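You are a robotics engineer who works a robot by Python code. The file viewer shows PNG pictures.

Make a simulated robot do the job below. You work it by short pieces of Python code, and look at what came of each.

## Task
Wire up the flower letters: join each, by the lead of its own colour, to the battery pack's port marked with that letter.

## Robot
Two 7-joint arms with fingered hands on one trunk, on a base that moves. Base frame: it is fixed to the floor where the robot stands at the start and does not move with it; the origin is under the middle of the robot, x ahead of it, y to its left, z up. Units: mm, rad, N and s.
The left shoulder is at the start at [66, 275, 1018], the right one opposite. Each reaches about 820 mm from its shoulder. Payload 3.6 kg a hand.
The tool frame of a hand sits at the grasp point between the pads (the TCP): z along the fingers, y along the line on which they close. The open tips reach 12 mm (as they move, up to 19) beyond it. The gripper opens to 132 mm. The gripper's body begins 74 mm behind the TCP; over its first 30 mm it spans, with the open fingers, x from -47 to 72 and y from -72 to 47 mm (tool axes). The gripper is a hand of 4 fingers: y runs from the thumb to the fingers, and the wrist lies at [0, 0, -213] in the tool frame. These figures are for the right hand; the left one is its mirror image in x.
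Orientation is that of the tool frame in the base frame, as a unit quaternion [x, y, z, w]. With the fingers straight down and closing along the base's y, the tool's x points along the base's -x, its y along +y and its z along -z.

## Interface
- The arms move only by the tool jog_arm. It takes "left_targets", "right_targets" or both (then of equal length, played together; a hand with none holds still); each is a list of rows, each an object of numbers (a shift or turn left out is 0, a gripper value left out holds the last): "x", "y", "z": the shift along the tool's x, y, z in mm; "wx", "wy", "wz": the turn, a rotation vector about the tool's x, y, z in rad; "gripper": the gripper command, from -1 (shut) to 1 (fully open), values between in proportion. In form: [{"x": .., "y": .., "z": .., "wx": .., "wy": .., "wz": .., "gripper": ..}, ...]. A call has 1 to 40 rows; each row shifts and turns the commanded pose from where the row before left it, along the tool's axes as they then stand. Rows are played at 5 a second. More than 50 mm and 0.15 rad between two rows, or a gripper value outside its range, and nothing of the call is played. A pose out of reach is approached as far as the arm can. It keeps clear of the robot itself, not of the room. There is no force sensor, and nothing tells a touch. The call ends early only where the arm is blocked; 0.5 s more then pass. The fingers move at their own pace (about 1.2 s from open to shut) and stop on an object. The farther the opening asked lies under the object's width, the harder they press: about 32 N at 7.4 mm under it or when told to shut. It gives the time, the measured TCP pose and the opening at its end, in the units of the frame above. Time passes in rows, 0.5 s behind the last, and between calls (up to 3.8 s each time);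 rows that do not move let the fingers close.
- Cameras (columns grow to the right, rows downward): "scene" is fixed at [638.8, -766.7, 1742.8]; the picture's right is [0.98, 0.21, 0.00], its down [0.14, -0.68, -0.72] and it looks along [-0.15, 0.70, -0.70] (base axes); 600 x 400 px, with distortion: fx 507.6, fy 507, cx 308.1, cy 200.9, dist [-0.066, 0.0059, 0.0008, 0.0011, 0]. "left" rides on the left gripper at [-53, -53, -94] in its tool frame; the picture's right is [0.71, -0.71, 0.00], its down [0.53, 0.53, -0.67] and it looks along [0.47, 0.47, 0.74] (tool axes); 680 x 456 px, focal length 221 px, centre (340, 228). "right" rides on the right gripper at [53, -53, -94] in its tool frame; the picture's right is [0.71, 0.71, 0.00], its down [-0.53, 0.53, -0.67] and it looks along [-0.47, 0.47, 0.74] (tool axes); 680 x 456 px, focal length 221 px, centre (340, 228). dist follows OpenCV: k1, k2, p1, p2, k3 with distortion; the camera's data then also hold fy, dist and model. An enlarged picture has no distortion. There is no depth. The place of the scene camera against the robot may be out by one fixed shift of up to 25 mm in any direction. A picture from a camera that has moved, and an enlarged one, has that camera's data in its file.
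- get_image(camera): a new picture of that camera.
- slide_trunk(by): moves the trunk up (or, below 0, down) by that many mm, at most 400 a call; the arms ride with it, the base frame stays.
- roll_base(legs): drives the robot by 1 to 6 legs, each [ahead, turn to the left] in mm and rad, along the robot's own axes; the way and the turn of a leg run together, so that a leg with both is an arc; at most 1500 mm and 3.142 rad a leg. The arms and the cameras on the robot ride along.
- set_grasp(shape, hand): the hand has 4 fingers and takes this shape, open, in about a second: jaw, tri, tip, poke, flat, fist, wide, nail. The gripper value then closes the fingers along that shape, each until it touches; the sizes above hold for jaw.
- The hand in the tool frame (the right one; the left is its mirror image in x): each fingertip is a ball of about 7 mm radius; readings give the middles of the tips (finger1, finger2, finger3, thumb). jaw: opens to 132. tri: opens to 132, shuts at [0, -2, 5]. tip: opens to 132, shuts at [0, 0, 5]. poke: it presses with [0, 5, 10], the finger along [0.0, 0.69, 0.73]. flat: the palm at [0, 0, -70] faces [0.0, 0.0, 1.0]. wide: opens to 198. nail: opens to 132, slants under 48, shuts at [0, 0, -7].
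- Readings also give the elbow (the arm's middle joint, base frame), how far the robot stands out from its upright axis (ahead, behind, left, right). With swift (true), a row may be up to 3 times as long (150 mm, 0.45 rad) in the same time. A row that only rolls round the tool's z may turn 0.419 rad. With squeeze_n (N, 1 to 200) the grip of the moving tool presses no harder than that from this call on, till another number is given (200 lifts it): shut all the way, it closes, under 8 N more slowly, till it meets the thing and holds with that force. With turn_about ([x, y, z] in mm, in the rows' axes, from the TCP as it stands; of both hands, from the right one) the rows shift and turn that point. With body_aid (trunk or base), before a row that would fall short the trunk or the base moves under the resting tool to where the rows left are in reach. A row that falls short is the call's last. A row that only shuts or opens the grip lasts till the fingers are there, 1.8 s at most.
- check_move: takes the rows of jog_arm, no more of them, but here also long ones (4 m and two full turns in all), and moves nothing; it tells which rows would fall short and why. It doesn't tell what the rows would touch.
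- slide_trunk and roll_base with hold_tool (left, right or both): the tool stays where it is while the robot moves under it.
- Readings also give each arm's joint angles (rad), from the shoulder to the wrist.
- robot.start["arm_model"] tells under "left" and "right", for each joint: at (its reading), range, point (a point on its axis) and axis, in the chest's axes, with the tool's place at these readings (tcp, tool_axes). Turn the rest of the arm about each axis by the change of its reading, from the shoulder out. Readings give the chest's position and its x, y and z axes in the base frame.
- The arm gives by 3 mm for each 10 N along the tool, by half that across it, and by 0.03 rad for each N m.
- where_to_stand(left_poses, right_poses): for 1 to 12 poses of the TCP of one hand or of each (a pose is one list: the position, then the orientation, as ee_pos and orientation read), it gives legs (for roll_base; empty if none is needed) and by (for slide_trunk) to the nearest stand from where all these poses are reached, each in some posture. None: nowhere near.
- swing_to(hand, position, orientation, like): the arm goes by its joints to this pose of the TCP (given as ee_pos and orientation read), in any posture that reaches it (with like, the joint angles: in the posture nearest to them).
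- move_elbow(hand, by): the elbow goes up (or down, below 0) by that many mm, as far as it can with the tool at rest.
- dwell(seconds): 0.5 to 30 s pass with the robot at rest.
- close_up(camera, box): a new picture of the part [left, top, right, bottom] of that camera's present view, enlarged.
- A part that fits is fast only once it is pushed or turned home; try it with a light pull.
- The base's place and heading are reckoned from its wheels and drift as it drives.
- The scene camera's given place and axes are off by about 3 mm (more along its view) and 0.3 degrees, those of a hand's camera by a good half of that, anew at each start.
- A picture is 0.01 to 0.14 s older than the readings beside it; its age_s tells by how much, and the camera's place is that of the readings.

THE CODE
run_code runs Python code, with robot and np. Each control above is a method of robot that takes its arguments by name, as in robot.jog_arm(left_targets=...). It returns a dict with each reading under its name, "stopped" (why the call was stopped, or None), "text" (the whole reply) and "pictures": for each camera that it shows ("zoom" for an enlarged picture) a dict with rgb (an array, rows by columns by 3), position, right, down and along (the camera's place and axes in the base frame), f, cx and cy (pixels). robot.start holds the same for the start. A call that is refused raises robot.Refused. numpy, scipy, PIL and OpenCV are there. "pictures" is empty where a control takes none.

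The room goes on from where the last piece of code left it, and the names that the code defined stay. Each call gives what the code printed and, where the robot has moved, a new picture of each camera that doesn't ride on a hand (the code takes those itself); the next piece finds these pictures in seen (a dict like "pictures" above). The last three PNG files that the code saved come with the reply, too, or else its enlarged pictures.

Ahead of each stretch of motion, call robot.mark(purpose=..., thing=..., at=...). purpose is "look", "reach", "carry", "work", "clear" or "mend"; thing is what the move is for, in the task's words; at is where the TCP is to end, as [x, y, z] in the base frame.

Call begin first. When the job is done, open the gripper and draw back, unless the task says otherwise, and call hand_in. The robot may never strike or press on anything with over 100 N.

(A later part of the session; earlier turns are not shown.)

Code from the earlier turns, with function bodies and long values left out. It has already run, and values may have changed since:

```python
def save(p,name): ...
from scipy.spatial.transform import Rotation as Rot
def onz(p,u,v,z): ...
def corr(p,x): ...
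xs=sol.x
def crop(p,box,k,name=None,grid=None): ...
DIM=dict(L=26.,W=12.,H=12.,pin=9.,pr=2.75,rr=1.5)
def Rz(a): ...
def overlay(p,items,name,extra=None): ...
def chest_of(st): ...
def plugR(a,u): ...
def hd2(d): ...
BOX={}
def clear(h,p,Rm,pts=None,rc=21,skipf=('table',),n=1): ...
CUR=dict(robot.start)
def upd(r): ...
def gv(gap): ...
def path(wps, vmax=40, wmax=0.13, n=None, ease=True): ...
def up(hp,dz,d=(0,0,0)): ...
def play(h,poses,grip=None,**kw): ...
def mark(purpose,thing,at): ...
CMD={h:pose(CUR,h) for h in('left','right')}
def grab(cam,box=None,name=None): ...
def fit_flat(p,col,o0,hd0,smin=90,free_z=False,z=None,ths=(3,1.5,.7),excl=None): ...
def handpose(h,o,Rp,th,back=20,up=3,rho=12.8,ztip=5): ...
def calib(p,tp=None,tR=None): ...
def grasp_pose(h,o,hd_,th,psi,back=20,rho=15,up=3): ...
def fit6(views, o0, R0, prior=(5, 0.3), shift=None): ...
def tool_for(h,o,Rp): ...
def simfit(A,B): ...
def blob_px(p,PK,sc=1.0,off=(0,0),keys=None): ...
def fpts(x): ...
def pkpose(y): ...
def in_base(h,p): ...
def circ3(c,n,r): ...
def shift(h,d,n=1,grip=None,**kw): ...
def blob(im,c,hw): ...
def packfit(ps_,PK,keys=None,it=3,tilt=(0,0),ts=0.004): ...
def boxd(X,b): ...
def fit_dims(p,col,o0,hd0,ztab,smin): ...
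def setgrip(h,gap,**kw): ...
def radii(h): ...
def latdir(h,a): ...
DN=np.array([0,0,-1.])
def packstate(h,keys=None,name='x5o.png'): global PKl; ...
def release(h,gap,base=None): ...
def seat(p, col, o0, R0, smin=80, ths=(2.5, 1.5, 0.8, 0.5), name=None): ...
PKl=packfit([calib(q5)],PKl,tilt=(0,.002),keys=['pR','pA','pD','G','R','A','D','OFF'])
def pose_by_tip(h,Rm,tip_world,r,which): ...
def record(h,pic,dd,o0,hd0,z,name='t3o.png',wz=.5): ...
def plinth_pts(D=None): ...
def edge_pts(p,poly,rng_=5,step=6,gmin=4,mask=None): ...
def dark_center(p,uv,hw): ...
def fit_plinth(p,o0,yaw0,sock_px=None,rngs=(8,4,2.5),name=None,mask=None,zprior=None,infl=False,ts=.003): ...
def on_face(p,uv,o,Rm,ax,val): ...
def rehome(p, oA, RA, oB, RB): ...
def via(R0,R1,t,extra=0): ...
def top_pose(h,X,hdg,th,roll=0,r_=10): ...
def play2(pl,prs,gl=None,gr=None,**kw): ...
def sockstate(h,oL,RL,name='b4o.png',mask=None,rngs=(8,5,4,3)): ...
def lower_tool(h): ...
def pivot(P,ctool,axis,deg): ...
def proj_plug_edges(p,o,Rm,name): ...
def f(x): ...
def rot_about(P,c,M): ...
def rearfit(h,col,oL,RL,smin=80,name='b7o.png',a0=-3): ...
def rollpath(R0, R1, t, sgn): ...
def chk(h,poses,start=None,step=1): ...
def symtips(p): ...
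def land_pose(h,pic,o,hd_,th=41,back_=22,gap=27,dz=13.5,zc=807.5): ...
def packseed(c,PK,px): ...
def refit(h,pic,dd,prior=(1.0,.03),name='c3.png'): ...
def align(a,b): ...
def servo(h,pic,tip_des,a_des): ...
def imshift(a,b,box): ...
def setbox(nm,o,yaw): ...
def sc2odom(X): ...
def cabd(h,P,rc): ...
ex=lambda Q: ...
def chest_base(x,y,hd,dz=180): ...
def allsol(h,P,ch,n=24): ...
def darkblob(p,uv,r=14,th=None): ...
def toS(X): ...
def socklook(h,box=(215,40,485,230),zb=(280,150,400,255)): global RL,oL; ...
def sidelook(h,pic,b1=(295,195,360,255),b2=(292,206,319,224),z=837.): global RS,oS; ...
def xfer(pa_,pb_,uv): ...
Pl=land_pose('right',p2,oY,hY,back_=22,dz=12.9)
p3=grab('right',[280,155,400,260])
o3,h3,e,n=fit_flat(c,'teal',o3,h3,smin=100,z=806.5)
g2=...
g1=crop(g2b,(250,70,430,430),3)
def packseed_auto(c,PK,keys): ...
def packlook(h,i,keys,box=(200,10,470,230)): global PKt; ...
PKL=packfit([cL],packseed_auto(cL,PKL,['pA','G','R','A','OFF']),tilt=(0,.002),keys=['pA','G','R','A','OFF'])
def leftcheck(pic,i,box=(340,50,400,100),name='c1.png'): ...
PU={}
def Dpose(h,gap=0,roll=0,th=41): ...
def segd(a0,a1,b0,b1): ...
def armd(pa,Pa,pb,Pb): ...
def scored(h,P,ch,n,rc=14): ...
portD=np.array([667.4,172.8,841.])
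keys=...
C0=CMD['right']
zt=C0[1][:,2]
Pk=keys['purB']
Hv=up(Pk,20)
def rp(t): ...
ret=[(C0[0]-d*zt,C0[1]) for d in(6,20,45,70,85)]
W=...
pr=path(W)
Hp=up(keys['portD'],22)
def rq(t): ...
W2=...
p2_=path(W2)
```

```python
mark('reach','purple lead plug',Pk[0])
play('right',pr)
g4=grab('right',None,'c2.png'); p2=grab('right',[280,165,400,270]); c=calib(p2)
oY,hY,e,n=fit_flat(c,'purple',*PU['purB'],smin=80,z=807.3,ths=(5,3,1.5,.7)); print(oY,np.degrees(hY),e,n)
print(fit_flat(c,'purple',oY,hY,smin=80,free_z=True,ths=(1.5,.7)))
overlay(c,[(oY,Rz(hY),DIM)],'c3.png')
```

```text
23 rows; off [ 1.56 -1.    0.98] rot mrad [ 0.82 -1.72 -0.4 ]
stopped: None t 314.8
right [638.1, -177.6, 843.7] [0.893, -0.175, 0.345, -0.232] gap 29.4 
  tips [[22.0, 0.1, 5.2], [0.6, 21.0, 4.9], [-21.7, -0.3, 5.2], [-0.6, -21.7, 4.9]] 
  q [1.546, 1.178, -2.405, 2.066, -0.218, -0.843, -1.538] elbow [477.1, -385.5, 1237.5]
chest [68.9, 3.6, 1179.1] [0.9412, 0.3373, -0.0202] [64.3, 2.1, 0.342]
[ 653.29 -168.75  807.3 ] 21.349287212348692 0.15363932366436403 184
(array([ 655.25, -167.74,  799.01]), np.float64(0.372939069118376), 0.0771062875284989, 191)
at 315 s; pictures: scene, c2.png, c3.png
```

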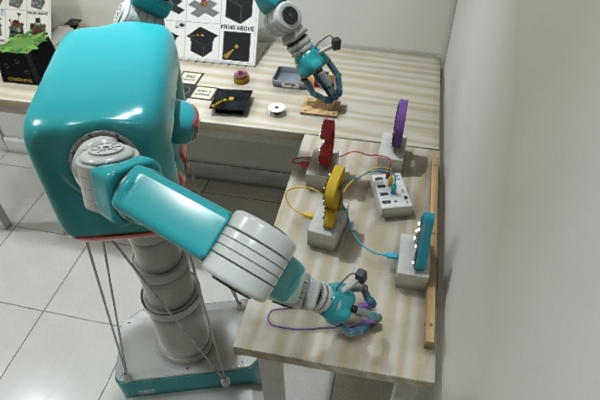

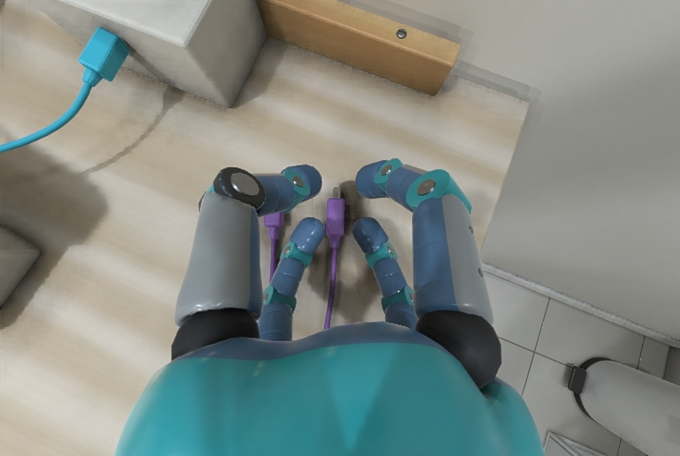

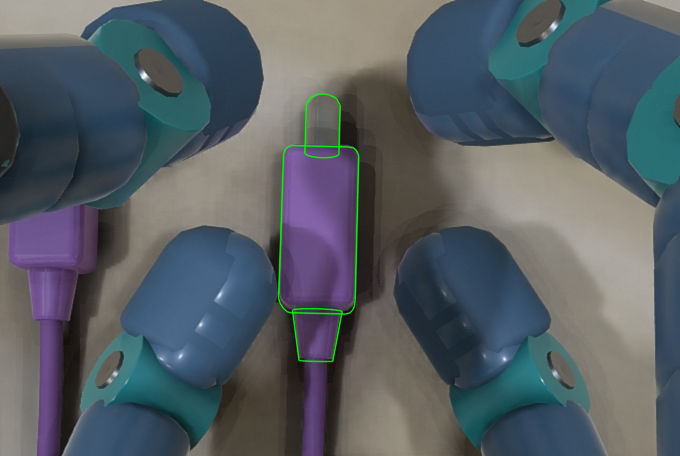

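```python
def land_close(h,col,pic,oY,hY,smin,gap=29,dz=13.0,psi=0,th=41,zfit=806.5):
    global o3,h3,g1,g2,p3,Pl
    Pl=land_pose(h,pic,oY,hY+np.radians(psi),th=th,back_=21.8,gap=gap,dz=dz) if psi==0 else None
    if Pl is None:
        Pl=grasp_pose(h,np.r_[oY[:2],807.5],hY,th,psi,back=21,rho=(gap+14)/2*.707,up=1); d_=CMD[h][0]-pic['tp']; Pl=(np.r_[(Pl[0]+d_)[:2],807.5+dz],Pl[1])
    print(Pl[0],CMD[h][0])
    play(h,[(np.r_[Pl[0][:2],Pl[0][2]+15],Pl[1]),(np.r_[Pl[0][:2],Pl[0][2]+9],Pl[1]),(np.r_[Pl[0][:2],Pl[0][2]+3.5],Pl[1]),Pl],gv(gap))
    p3=grab(h,[280,155,400,260]); c=calib(p3)
    o3,h3,e,n=fit_flat(c,col,oY,hY,smin=smin,z=zfit,ths=(4,2,1,.7)); print(o3,np.degrees(h3),e,n)
    TP=(np.array([p3['tp']+p3['tR']@t for t in p3['tips']])-o3)@Rz(h3); print('tips in plug frame',TP)
    overlay(c,[(o3,Rz(h3),DIM)],'c1.png')
    if min(radii(h))>18.5 and -24<TP[1:3,0].mean()<-19.5 and abs(TP[1:3,1].mean())<2.5 and psi==0:
        play(h,[CMD[h]],gv(5),squeeze_n=19); print(radii(h))
        g2=grab(h,[280,155,400,260],'c2.png'); g1=crop(g2,(250,70,430,430),3,'c3.png')
    else: print('NOT CLOSED')
oY,hY,e,n=fit_flat(c,'purple',oY,hY,smin=80,z=806.3,ths=(1.5,.7))
land_close('right','purple',p2,oY,hY,80)
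```

```text
[ 637.45 -173.33  820.5 ] [ 636.54 -176.6   842.72]
4 rows; off [-0.45 -2.47  2.8 ] rot mrad [ 0.09 -1.1   1.47]
stopped: None t 316.0
right [637.0, -175.8, 823.3] [0.891, -0.184, 0.347, -0.228] gap 29.4 
  tips [[22.0, 0.1, 5.2], [0.6, 21.0, 4.9], [-21.7, -0.3, 5.2], [-0.6, -21.7, 4.9]] 
  q [1.401, 1.175, -2.267, 2.019, -0.201, -0.86, -1.609] elbow [475.7, -392.8, 1203.8]
chest [69.3, 3.0, 1180.0] [0.9412, 0.3373, -0.0195] [64.3, 2.1, 0.342]
[ 652.92 -169.57  806.5 ] 21.041167843561468 0.13020333426340075 221
tips in plug frame [[ -2.86 -15.57  25.1 ]
 [-22.69 -15.43   2.7 ]
 [-23.25  15.39   1.96]
 [ -3.79  15.82  24.85]]
1 rows; off [-0.45 -2.37  2.8 ] rot mrad [ 0.09 -1.1   1.47]
stopped: None t 321.1
right [637.0, -175.7, 823.3] [0.891, -0.184, 0.347, -0.228] gap 17.8 
  tips [[2.6, -0.1, -1.9], [0.3, 14.2, 3.1], [-14.2, -0.5, 3.2], [0.3, -7.1, 1.3]] 
  q [1.401, 1.175, -2.267, 2.019, -0.202, -0.86, -1.607] elbow [475.7, -392.8, 1203.8]
chest [69.5, 3.2, 1180.0] [0.9412, 0.3373, -0.0197] [64.3, 2.1, 0.342]
[2.6, 14.2, 14.2, 7.1]
at 321 s; pictures: scene, c1.png, c2.png, c3.png
```

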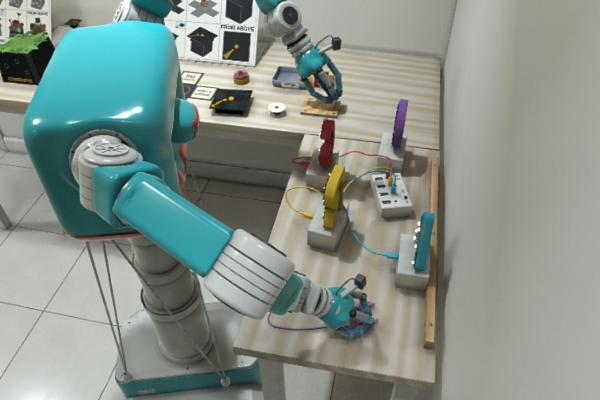

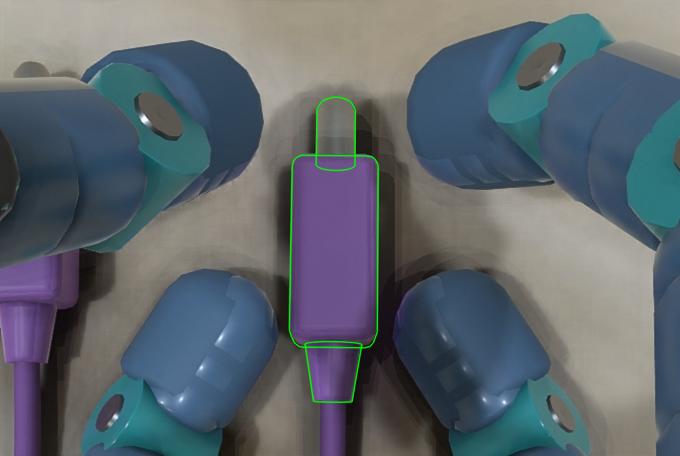

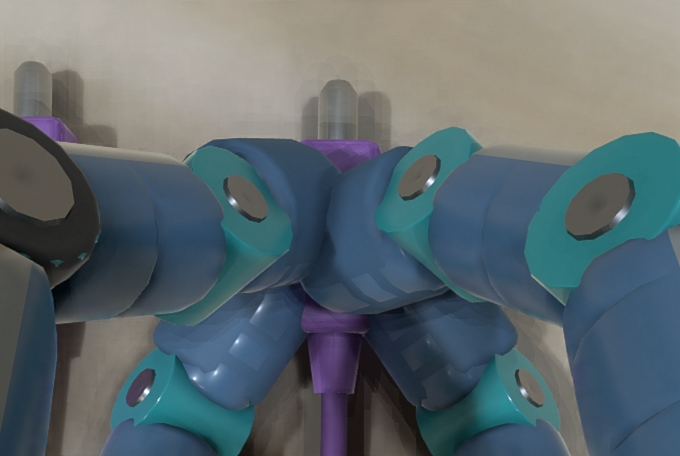

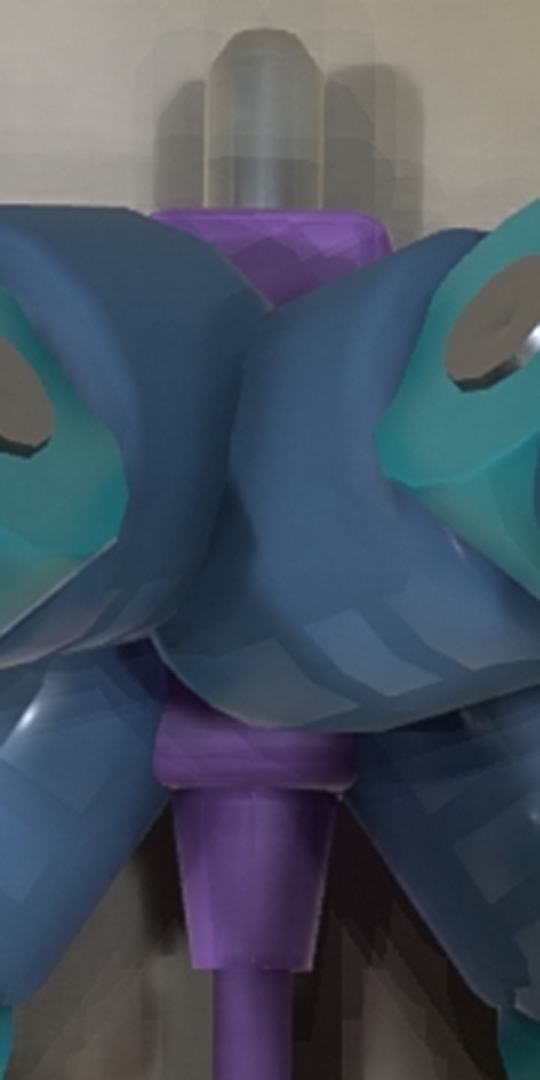

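```python
dd={'pin':[(205,85),(204,150),(203,205),(323,85),(323,150),(323,205),(265,28)],'body':[(170,210),(250,210),(350,211),(392,250)],'cone':[(172,805),(181,885),(191,962),(336,805),(325,885),(314,963),(200,969),(305,971)]}
o5,R5,e,_=fit6([(calib(g1),dd)],o3+2*Rz(h3)[:,0],Rz(h3),prior=(20,.3)); print(o5,Rot.from_matrix(R5).as_euler('ZYX',degrees=True),e)
record('right',g1,dd,o3+2*Rz(h3)[:,0],h3,806.5,name='c3.png',wz=1.)
RpD=plugR([0,0,-1],hd2(-102)); Hp=tool_for('right',portD+[0,0,23],RpD); C0=CMD['right']
def rq(t): return rollpath(C0[1],Hp[1],t,1)[0]
W2=[C0,up(C0,30),(np.array([625,-130,900.]),rq((.3,.35))),(np.array([625,-50,922.]),rq((.7,.75))),(np.array([648,60,915.]),rq((1,1))),Hp]
p2_=path(W2,vmax=32); print(len(p2_),[clear('right',*P,rc=14)[0] for P in p2_]); chk('right',p2_)
k1=int(np.argmin([np.linalg.norm(P[0]-[640,30,918]) for P in p2_]))+1
mark('carry','purple lead plug to port D',tool_for('right',portD,RpD)[0])
play('right',p2_[:k1])
g4=grab('right',None,'c2.png'); s=grab('scene',[250,170,440,345],'s1.png'); pL=grab('left',[300,0,680,255],'c1.png')
```

```text
[ 653.96 -169.39  810.66] [20.89 -1.34 -1.51] 0.05101340017276639
plane [ 654.7  -169.09  806.5 ] 20.875612218505797 0.24297945980536378
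size  [ 653.97 -169.37  810.47] [20.91 -0.41 -0.23] 0.05956157081952612
[ 1.8  -1.27 22.08] tips in plug frame [[-18.27  -1.63  15.52]
 [-22.06 -10.18   3.38]
 [-22.18  10.47   3.41]
 [-13.76   5.    15.93]]
27 [59.4, 84.2, 94.8, 94.2, 92.8, 91.2, 89.3, 87.1, 84.4, 81.8, 79.4, 74.9, 70.6, 66.5, 62.8, 59.8, 58.3, 55.2, 51.2, 48.4, 42.2, 31.6, 32.2, 30.1, 34.7, 18.7, 11.3]
every row is in reach
right fingertips at the last pose, as now bent (base frame): [[662.0, 157.0, 884.0], [657.0, 171.0, 888.0], [676.0, 167.0, 888.0], [669.0, 155.0, 880.0]]
21 rows; off [ 0.5  -1.31  0.34] rot mrad [-1.58 -2.76  4.6 ]
stopped: None t 328.1
right [639.5, 18.7, 918.9] [-0.312, 0.885, 0.281, 0.202] gap 17.9 
  tips [[2.6, -0.1, -1.9], [0.3, 14.2, 3.1], [-14.2, -0.5, 3.2], [0.3, -7.1, 1.3]] 
  q [1.543, 1.044, -1.874, 1.719, 1.735, -0.293, -1.04] elbow [498.7, -337.2, 1236.9]
chest [69.1, 2.7, 1181.1] [0.9412, 0.3373, -0.0193] [64.3, 2.1, 0.342]
at 329 s; pictures: scene, c2.png, s1.png, c1.png
```

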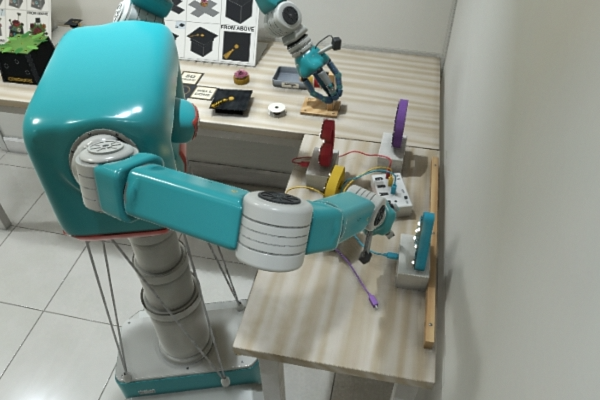

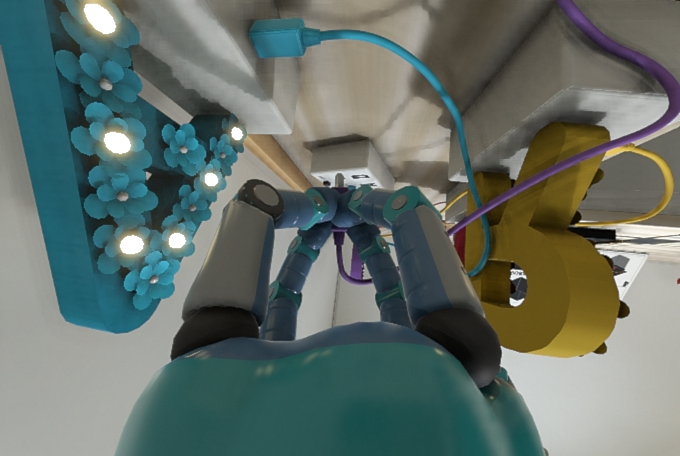

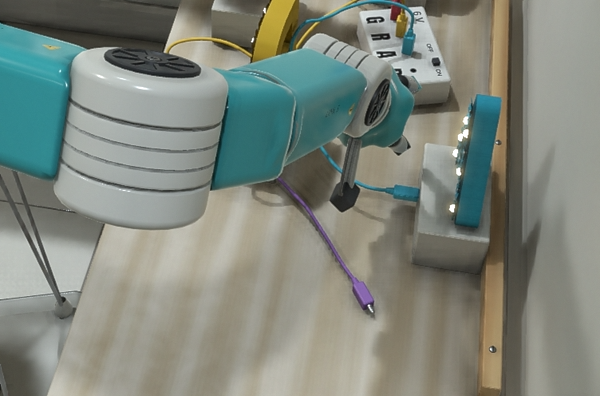

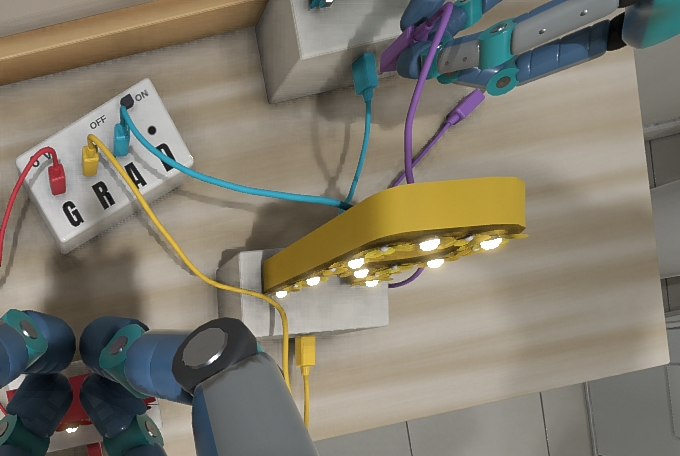

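```python
play('right',p2_[k1:]); upd(robot.dwell(seconds=.5))
g3=grab('right',[280,155,400,260]); g5=crop(g3,(250,70,430,430),3,'c3.png')
s=grab('scene',[290,170,440,320],'s1.png'); pL=grab('left',[300,0,640,228],'c1.png')
```

```text
6 rows; off [-2.36 -1.32  3.79] rot mrad [ 3.85 -0.02 -0.39]
stopped: None t 332.3
right [662.5, 158.9, 885.9] [-0.268, 0.897, 0.306, 0.173] gap 16.9 
  tips [[2.3, 0.1, -1.2], [0.3, 14.2, 3.1], [-14.2, -0.5, 3.2], [0.3, -7.1, 1.3]] 
  q [1.443, 0.597, -1.698, 1.199, 1.929, -0.424, -1.122] elbow [511.4, -214.4, 1166.8]
chest [69.1, 2.8, 1179.3] [0.9412, 0.3373, -0.0203] [64.3, 2.1, 0.342]
at 334 s; pictures: scene, c3.png, s1.png, c1.png
```

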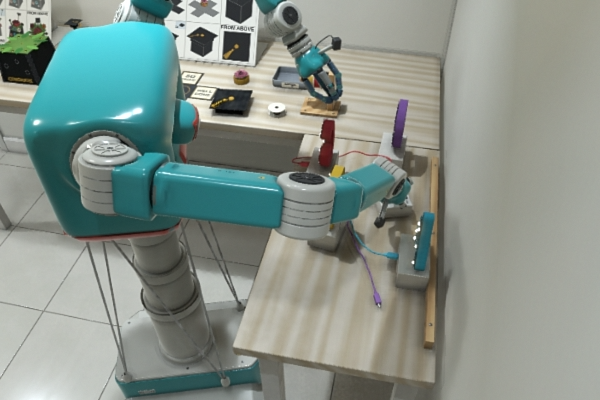

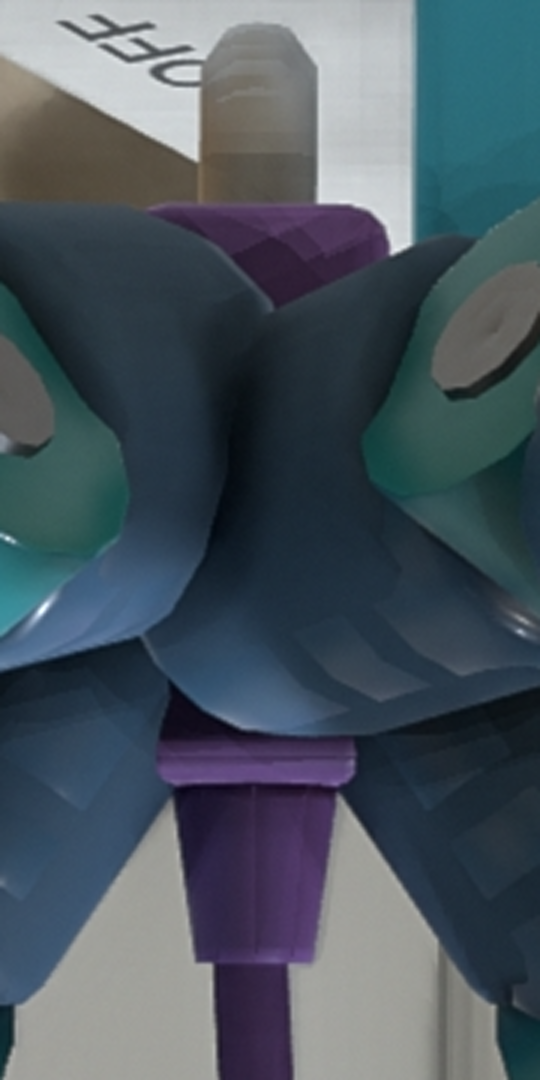

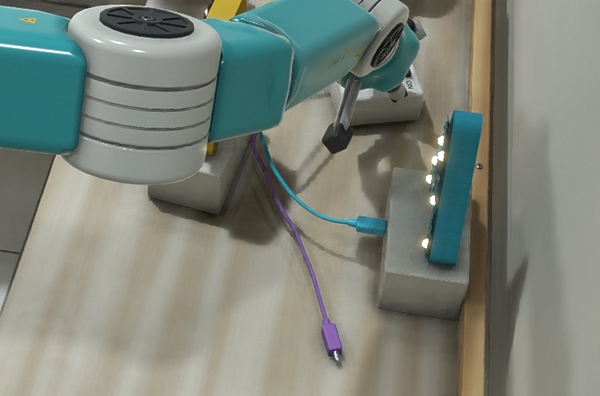

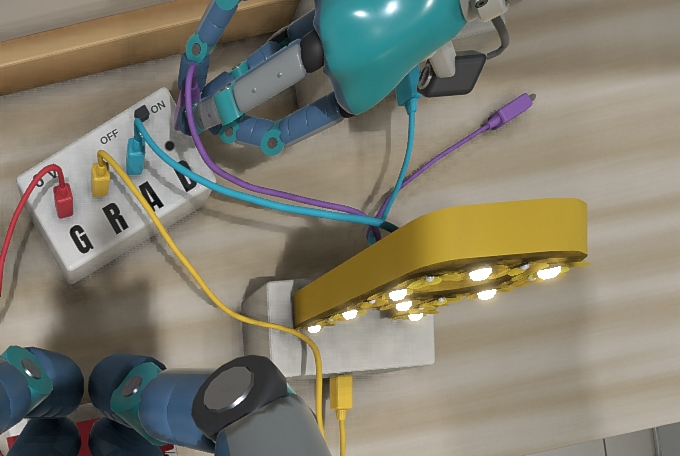

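```python
dd={'pin':[(200,80),(199,150),(198,200),(318,80),(318,150),(317,200),(259,23)],'body':[(170,205),(250,205),(345,205),(388,245)],'cone':[(175,800),(185,880),(196,955),(337,805),(326,880),(315,955),(205,963),(305,964)]}
refit('right',g5,dd,prior=(.6,.03),name='c3.png')
PKt=(np.array([639.,258.5,841.]),PKl[1])
v4,pR,w4=packlook('right',3,['pD','G','R','A','D','OFF'],box=(200,20,470,201))
```

```text
refit shift [ 0.31 -0.03 -0.47] rot deg [-1.31 -1.2   0.58] res 0.06
packfit [['pD', 'R', 'A', 'D']] cost 0.2 G [637.75, 258.74, 840.75] tilt [0.8 1.3]
tip - port [-1.11 -2.1  16.51] axis [ 0.01 -0.02 -1.  ] port [666.2  173.36 840.83]
at 337 s; pictures: c3.png, x4.png, x5.png
```

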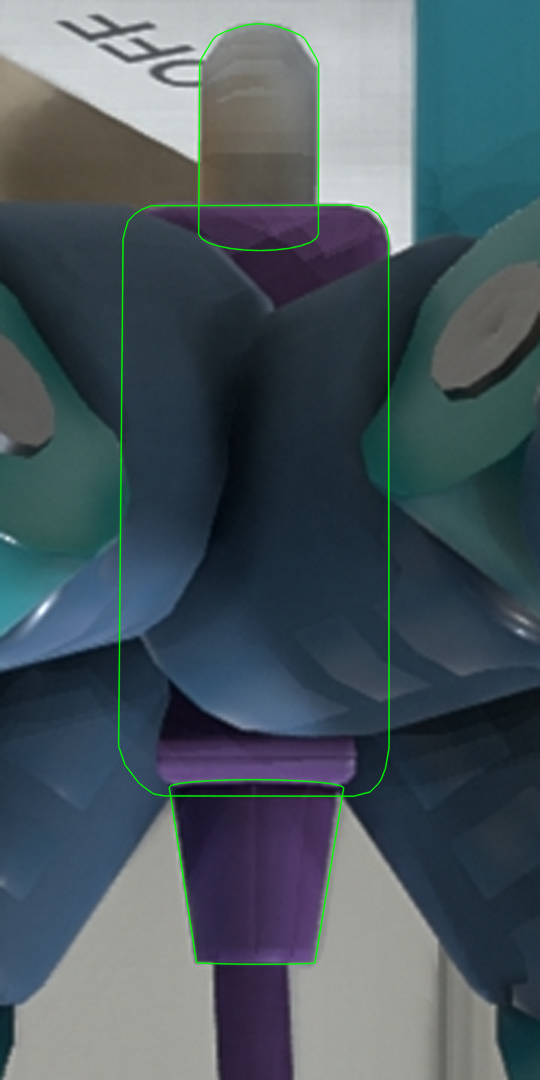

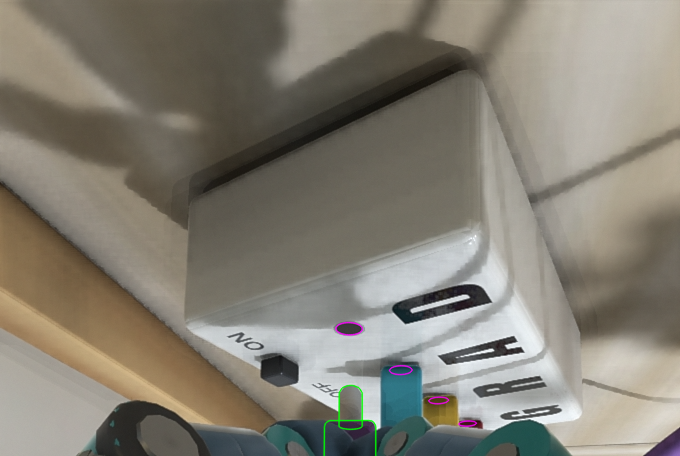

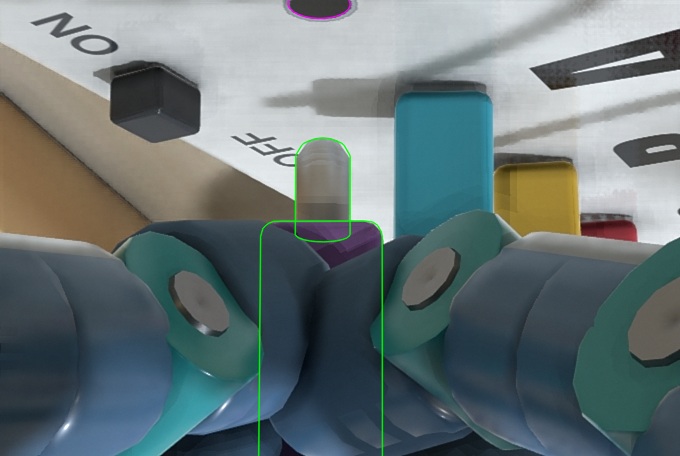

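```python
T=servo('right',v4,pR+[0,.5,3.8],DN); print(T[0]-CMD['right'][0])
play('right',path([CMD['right'],T],vmax=9,n=3,ease=False)); upd(robot.dwell(seconds=.6))
v4,pR,w4=packlook('right',3,['pD','G','R','A','D','OFF'],box=(200,40,470,221))
vL=grab('left',[305,35,425,135]); cL=calib(vL)
PKL=packfit([cL],packseed_auto(cL,PKL,['pD','G','R','OFF','6V']),tilt=(0,.002),keys=['pD','G','R','OFF','6V'])
w=leftcheck(v4,3,box=(355,45,415,95))
```

```text
[  1.27   2.08 -12.93]
3 rows; off [ 0.37 -2.3   2.92] rot mrad [-3.85  1.83 -0.12]
stopped: None t 339.8
right [666.5, 160.0, 872.1] [-0.266, 0.896, 0.312, 0.171] gap 16.9 
  tips [[2.3, 0.1, -1.2], [0.3, 14.2, 3.1], [-14.2, -0.5, 3.2], [0.3, -7.1, 1.3]] 
  q [1.396, 0.574, -1.663, 1.152, 1.939, -0.428, -1.178] elbow [509.2, -208.1, 1151.4]
chest [69.2, 2.9, 1179.2] [0.9412, 0.3372, -0.0204] [64.3, 2.1, 0.342]
packfit [['pD', 'A', 'D']] cost 1.3 G [639.84, 258.47, 840.39] tilt [6.6 0.7]
tip - port [ 1.17 -0.09  4.29] axis [-0.   -0.01 -1.  ] port [667.91 172.96 840.27]
packfit [['G', 'R']] cost 0.0 G [639.22, 259.41, 842.29] tilt [0. 2.]
at 344 s; pictures: scene, x4.png, x5.png, c1.png
```

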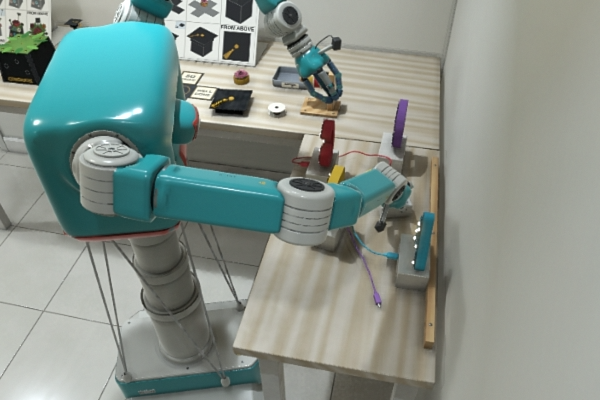

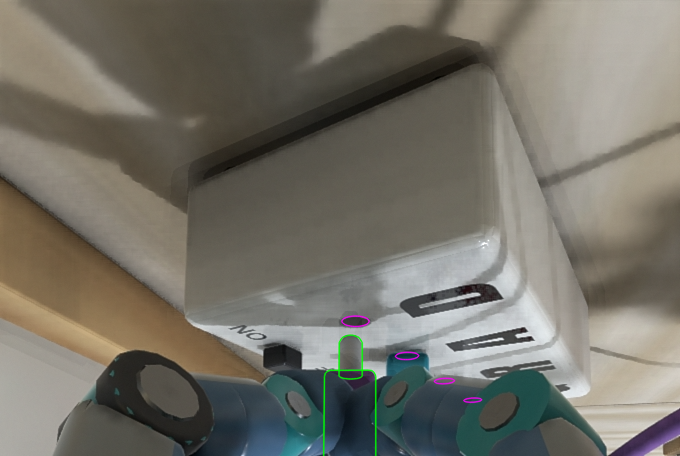

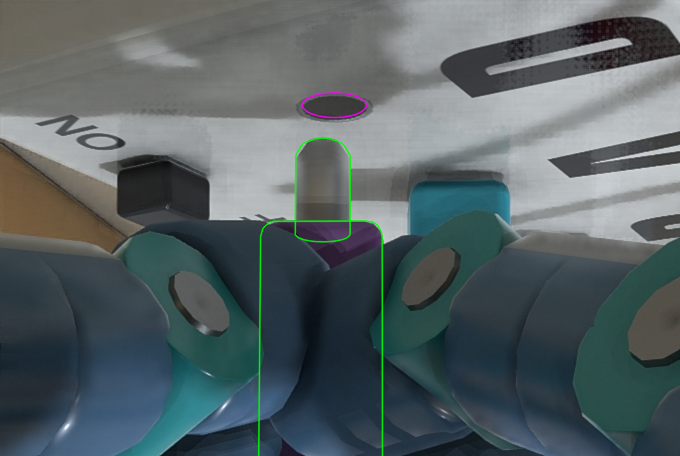

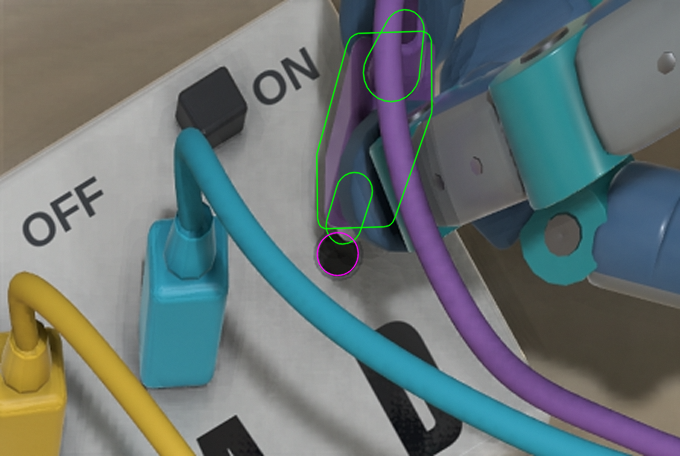

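```python
mark('work','purple lead plug into port D',CMD['right'][0]+[0,0,-14])
B0=(CMD['right'][0]+[-1.1,1.2,0],CMD['right'][1]); ld=latdir('right',DN); print(ld)
play('right',[(B0[0]+d*DN+l*ld,B0[1]) for d,l in [(1.5,0),(3.5,0),(6,0),(9,.1),(12,.2),(14.5,.3),(16.5,.3)]])
w5=grab('right',[285,150,399,226],'x5.png'); w=grab('left',(355,45,415,95),'c1.png')
```

```text
[0.21 0.98 0.  ]
7 rows; off [0.5  0.81 9.22] rot mrad [ 7.57 -5.05 -2.61]
stopped: None t 346.0
right [665.6, 164.6, 861.9] [-0.265, 0.894, 0.316, 0.176] gap 16.9 
  tips [[2.3, 0.1, -1.2], [0.3, 14.2, 3.1], [-14.2, -0.5, 3.2], [0.3, -7.1, 1.3]] 
  q [1.37, 0.553, -1.653, 1.127, 1.927, -0.41, -1.19] elbow [507.5, -208.1, 1142.6]
chest [68.5, 2.7, 1179.1] [0.9412, 0.3373, -0.0193] [64.3, 2.1, 0.342]
at 346 s; pictures: scene, x5.png, c1.png
```

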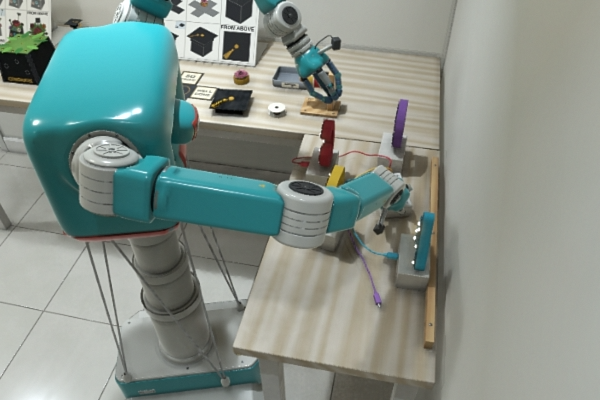

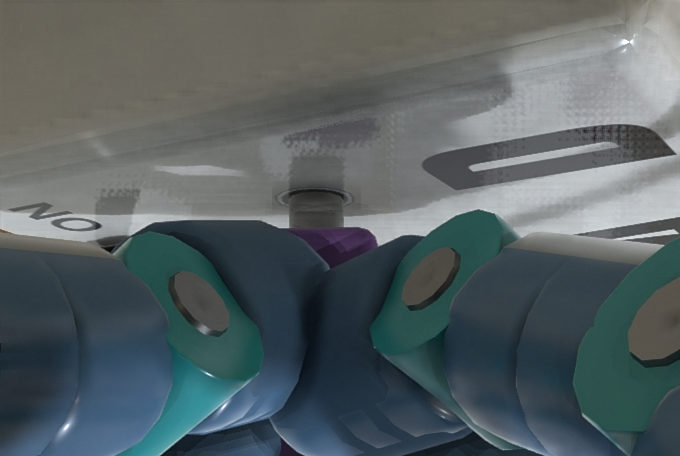

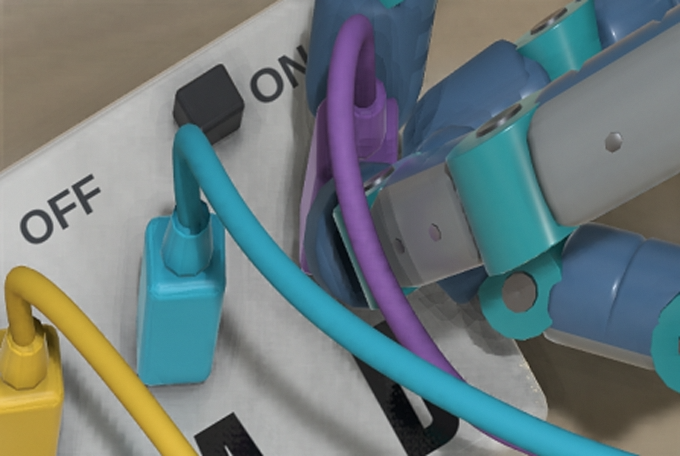

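```python
B1=B0[0]+[.6,0,0]
play('right',[(B1+d*DN+l*ld,B0[1]) for d,l in [(18,-.3),(19.5,-.6),(21,-.6)]])
w5=grab('right',[285,150,399,226],'x5.png'); w=grab('left',(355,45,415,95),'c1.png')
```

```text
3 rows; off [-1.11 -0.81  8.52] rot mrad [ 5.96 -8.   -1.79]
stopped: None t 349.2
right [664.4, 162.1, 856.7] [-0.266, 0.894, 0.315, 0.177] gap 16.9 
  tips [[2.3, 0.1, -1.2], [0.3, 14.2, 3.1], [-14.2, -0.5, 3.2], [0.3, -7.1, 1.3]] 
  q [1.356, 0.552, -1.644, 1.119, 1.929, -0.41, -1.206] elbow [507.5, -206.5, 1138.8]
chest [68.2, 2.6, 1179.0] [0.9412, 0.3373, -0.0191] [64.3, 2.1, 0.342]
at 350 s; pictures: scene, x5.png, c1.png
```

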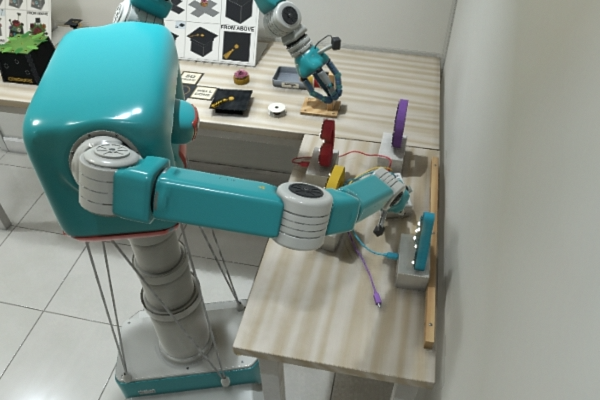

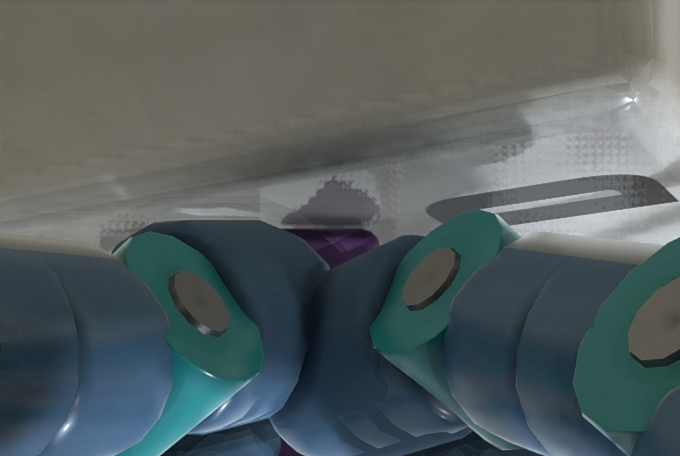

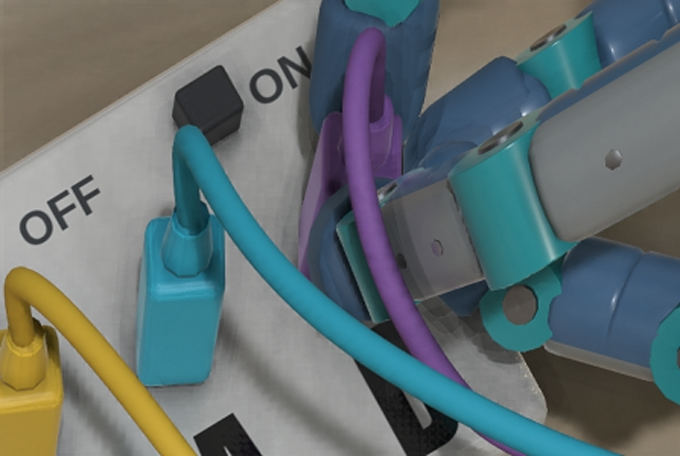

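```python
play('right',[(B1+22.3*DN-.6*ld,B0[1])])
w6=grab('right',[285,150,399,226]); print('label moved',imshift(w5,w6,(420,165,670,235)),'plug moved',imshift(w5,w6,(320,222,385,260)))
play('right',[(B1+d*DN+l*ld,B0[1]) for d,l in [(17.5,-.8),(13.5,-1.0)]])
w7=grab('right',[285,150,399,226],'x5.png'); print('label moved',imshift(w6,w7,(420,165,670,235)),'plug moved',imshift(w6,w7,(320,222,385,260)))
```

```text
1 rows; off [-0.81 -0.91  9.32] rot mrad [15.29 -4.87  3.42]
stopped: None t 352.2
right [664.7, 162.0, 856.2] [-0.267, 0.892, 0.32, 0.176] gap 16.9 
  tips [[2.3, 0.1, -1.2], [0.3, 14.2, 3.1], [-14.2, -0.5, 3.2], [0.3, -7.1, 1.3]] 
  q [1.365, 0.553, -1.66, 1.121, 1.96, -0.398, -1.225] elbow [507.4, -204.8, 1138.8]
chest [68.4, 2.7, 1177.9] [0.9412, 0.3373, -0.0191] [64.3, 2.1, 0.342]
label moved (3, 5, 0.95) plug moved (1, 3, 0.9)
2 rows; off [ 0.08 -0.22  1.72] rot mrad [ 1.23  1.39 -1.32]
stopped: None t 353.2
right [665.5, 162.3, 857.4] [-0.265, 0.895, 0.314, 0.172] gap 16.8 
  tips [[2.3, 0.1, -1.2], [0.3, 14.3, 4.6], [-14.2, -0.5, 3.2], [0.3, -7.1, 1.3]] 
  q [1.372, 0.557, -1.662, 1.126, 1.957, -0.414, -1.213] elbow [508.6, -207.0, 1142.3]
chest [71.1, 3.7, 1176.6] [0.9412, 0.3372, -0.0207] [64.3, 2.1, 0.342]
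label moved (-3, -5, 0.93) plug moved (2, -4, 0.91)
at 353 s; pictures: scene, x5.png
```

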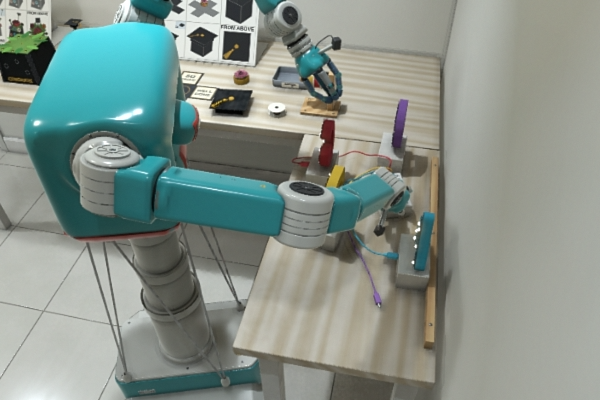

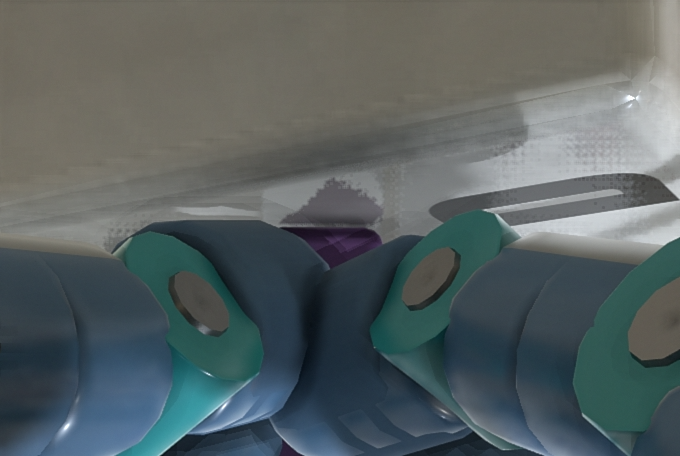

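```python
mark('clear','purple lead plug in port D',CMD['right'][0]-80*CMD['right'][1][:,2])
P=(B1+14*DN-.9*ld,B0[1]); play('right',[P,P],[None,gv(27)],squeeze_n=1.5); print(radii('right'))
if min(radii('right')[1:3])<18: upd(robot.dwell(seconds=.6)); print(radii('right'))
w7=grab('right',[280,155,400,260],'c3.png')
s=grab('scene',[355,283,400,313]); cs=corr(s,xs); save(s,'s1.png')
s2=grab('scene',[320,200,420,320],'s2.png')
```

```text
2 rows; off [-0.14 -0.72  4.72] rot mrad [-0.03 -0.93 -2.29]
stopped: None t 354.8
right [665.3, 161.9, 859.9] [-0.265, 0.895, 0.313, 0.173] gap 26.3 
  tips [[19.1, -0.2, 5.1], [-0.2, 20.1, 5.9], [-20.9, -0.3, 4.6], [-0.5, -21.7, 6.2]] 
  q [1.375, 0.555, -1.662, 1.122, 1.957, -0.415, -1.21] elbow [505.0, -203.9, 1143.1]
chest [70.8, 3.5, 1176.7] [0.9412, 0.3372, -0.0205] [64.3, 2.1, 0.342]
[19.1, 20.1, 20.9, 21.7]
at 355 s; pictures: scene, c3.png, s1.png, s2.png
```

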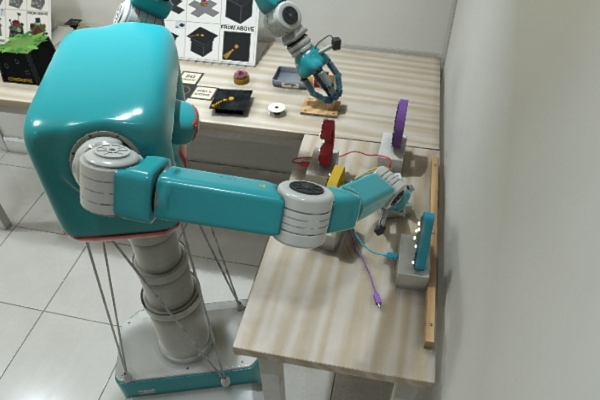

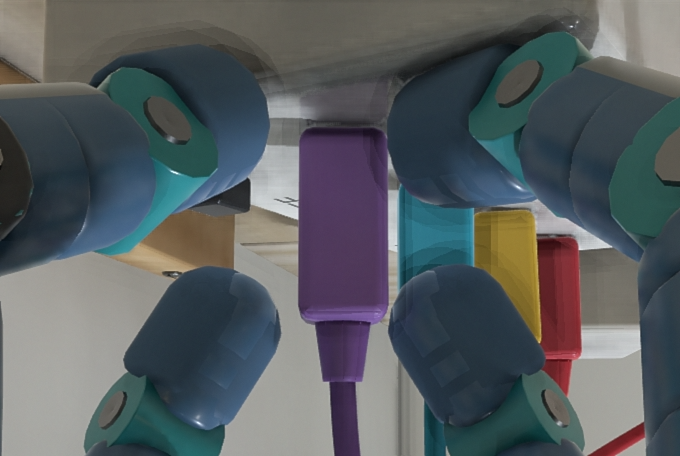

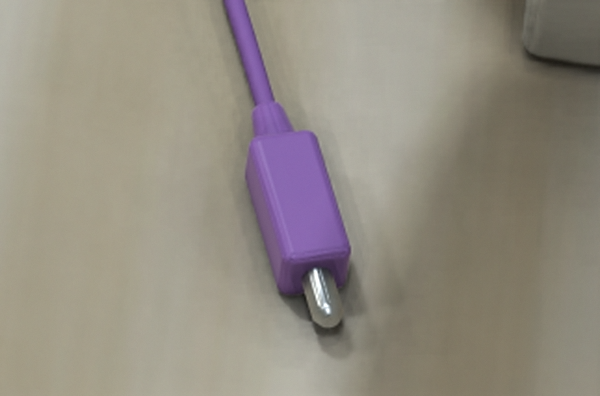

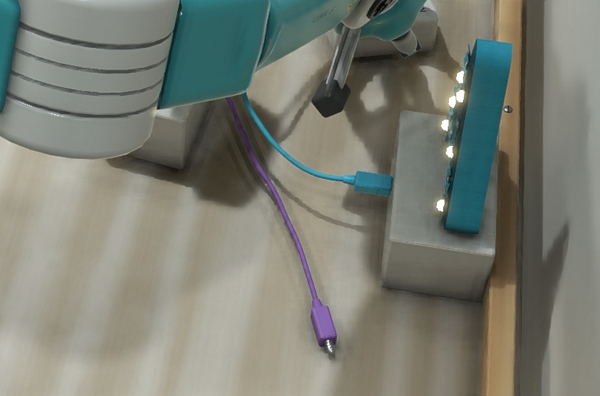

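```python
X0=onz(cs,316,272,807.1); X1=onz(cs,264,112,807.1); h0=np.arctan2(*(X0-X1)[[1,0]])
oP,hP,e,n=fit_flat(cs,'purple',X0,h0,smin=70,z=807.1,ths=(4,2,1,.7)); print(oP,np.degrees(hP),e,n); overlay(cs,[(oP,Rz(hP),DIM)],'s1.png')
oP=sc2odom(oP)+[1,-.5,.4]; hP-=.02; BOX['plugD']=(np.array([667.5,173,866.]),np.eye(3),np.array([7,7,25.]))
ch=chest_of(CUR)
for h in('left','right'):
  for th in(41,48,55):
    for psi in(-10,0,10,20):
        P=grasp_pose(h,oP,hP,th,psi,back=21.5,rho=15,up=1); S_=scored(h,P,ch,8,rc=21.5)
        print(h,th,psi,'wrist',(P[0]-213*P[1][:,2]).round(),clear(h,*P,rc=21.5),[(round(s_[0]),s_[1].round(2).tolist(),round(s_[3])) for s_ in S_[:1]])
```

```text
[ 660.47 -117.13  807.1 ] -73.91062370506238 0.38776121975556205 90
left 41 -10 wrist [639.  54. 963.] (-3.0, 'Ap', 'finger') []
left 41 0 wrist [613.  50. 963.] (4.9, 'plugAs', 'finger') []
left 41 10 wrist [588.  41. 963.] (6.8, 'Rl', 'wrist') []
left 41 20 wrist [564.  27. 963.] (-14.7, 'Rl', 'wrist') []
left 48 -10 wrist [641.  35. 981.] (-3.2, 'Ap', 'finger') []
left 48 0 wrist [618.  31. 981.] (4.6, 'Ap', 'finger') []
left 48 10 wrist [596.  22. 981.] (12.5, 'Ap', 'finger') []
left 48 20 wrist [576.  11. 981.] (-1.3, 'Rl', 'wrist') []
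left 55 -10 wrist [643.  13. 996.] (-3.4, 'Ap', 'finger') []
left 55 0 wrist [624.   9. 996.] (4.0, 'Ap', 'finger') []
left 55 10 wrist [605.   3. 996.] (12.1, 'Ap', 'finger') []
left 55 20 wrist [588.  -7. 996.] (16.4, 'Ap', 'finger') []
right 41 -10 wrist [639.  54. 963.] (-3.0, 'Ap', 'finger') [(27, [1.35, 0.31, -1.84, 0.77, 1.37, -1.74, -1.32], 32)]
right 41 0 wrist [613.  50. 963.] (4.9, 'plugAs', 'finger') [(9, [1.15, 0.4, -1.37, 0.99, -2.33, 1.92, 1.7], 20)]
right 41 10 wrist [588.  41. 963.] (6.8, 'Rl', 'wrist') [(7, [1.29, 0.48, -1.69, 1.17, 1.02, -1.75, -1.37], 7)]
right 41 20 wrist [564.  27. 963.] (-14.7, 'Rl', 'wrist') [(-7, [0.95, 0.49, -1.14, 1.33, -2.75, 1.95, 1.41], -7)]
right 48 -10 wrist [641.  35. 981.] (-3.2, 'Ap', 'finger') [(6, [0.83, -0.1, 0.14, 0.91, 2.36, 1.94, 1.06], 6)]
right 48 0 wrist [618.  31. 981.] (4.6, 'Ap', 'finger') [(19, [1.19, 0.49, -1.44, 1.09, 0.98, -1.81, -1.39], 36)]
right 48 10 wrist [596.  22. 981.] (12.5, 'Ap', 'finger') [(2, [1.74, 0.27, -2.55, 1.23, -1.28, 1.09, 1.82], 20)]
right 48 20 wrist [576.  11. 981.] (-1.3, 'Rl', 'wrist') [(7, [1.52, 0.54, -2.05, 1.37, -1.87, 1.39, 1.81], 7)]
right 55 -10 wrist [643.  13. 996.] (-3.4, 'Ap', 'finger') [(21, [1.17, 0.52, -1.33, 1.05, -2.1, 1.8, 1.82], 33)]
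right 55 0 wrist [624.   9. 996.] (4.0, 'Ap', 'finger') [(14, [1.05, 0.53, -1.14, 1.18, -2.34, 1.87, 1.65], 50)]
right 55 10 wrist [605.   3. 996.] (12.1, 'Ap', 'finger') [(33, [1.21, 0.63, -1.48, 1.3, 1.02, -1.67, -1.45], 38)]
right 55 20 wrist [588.  -7. 996.] (16.4, 'Ap', 'finger') [(26, [1.11, 0.66, -1.35, 1.41, 0.84, -1.7, -1.6], 26)]
at 355 s; pictures: s1.png
```

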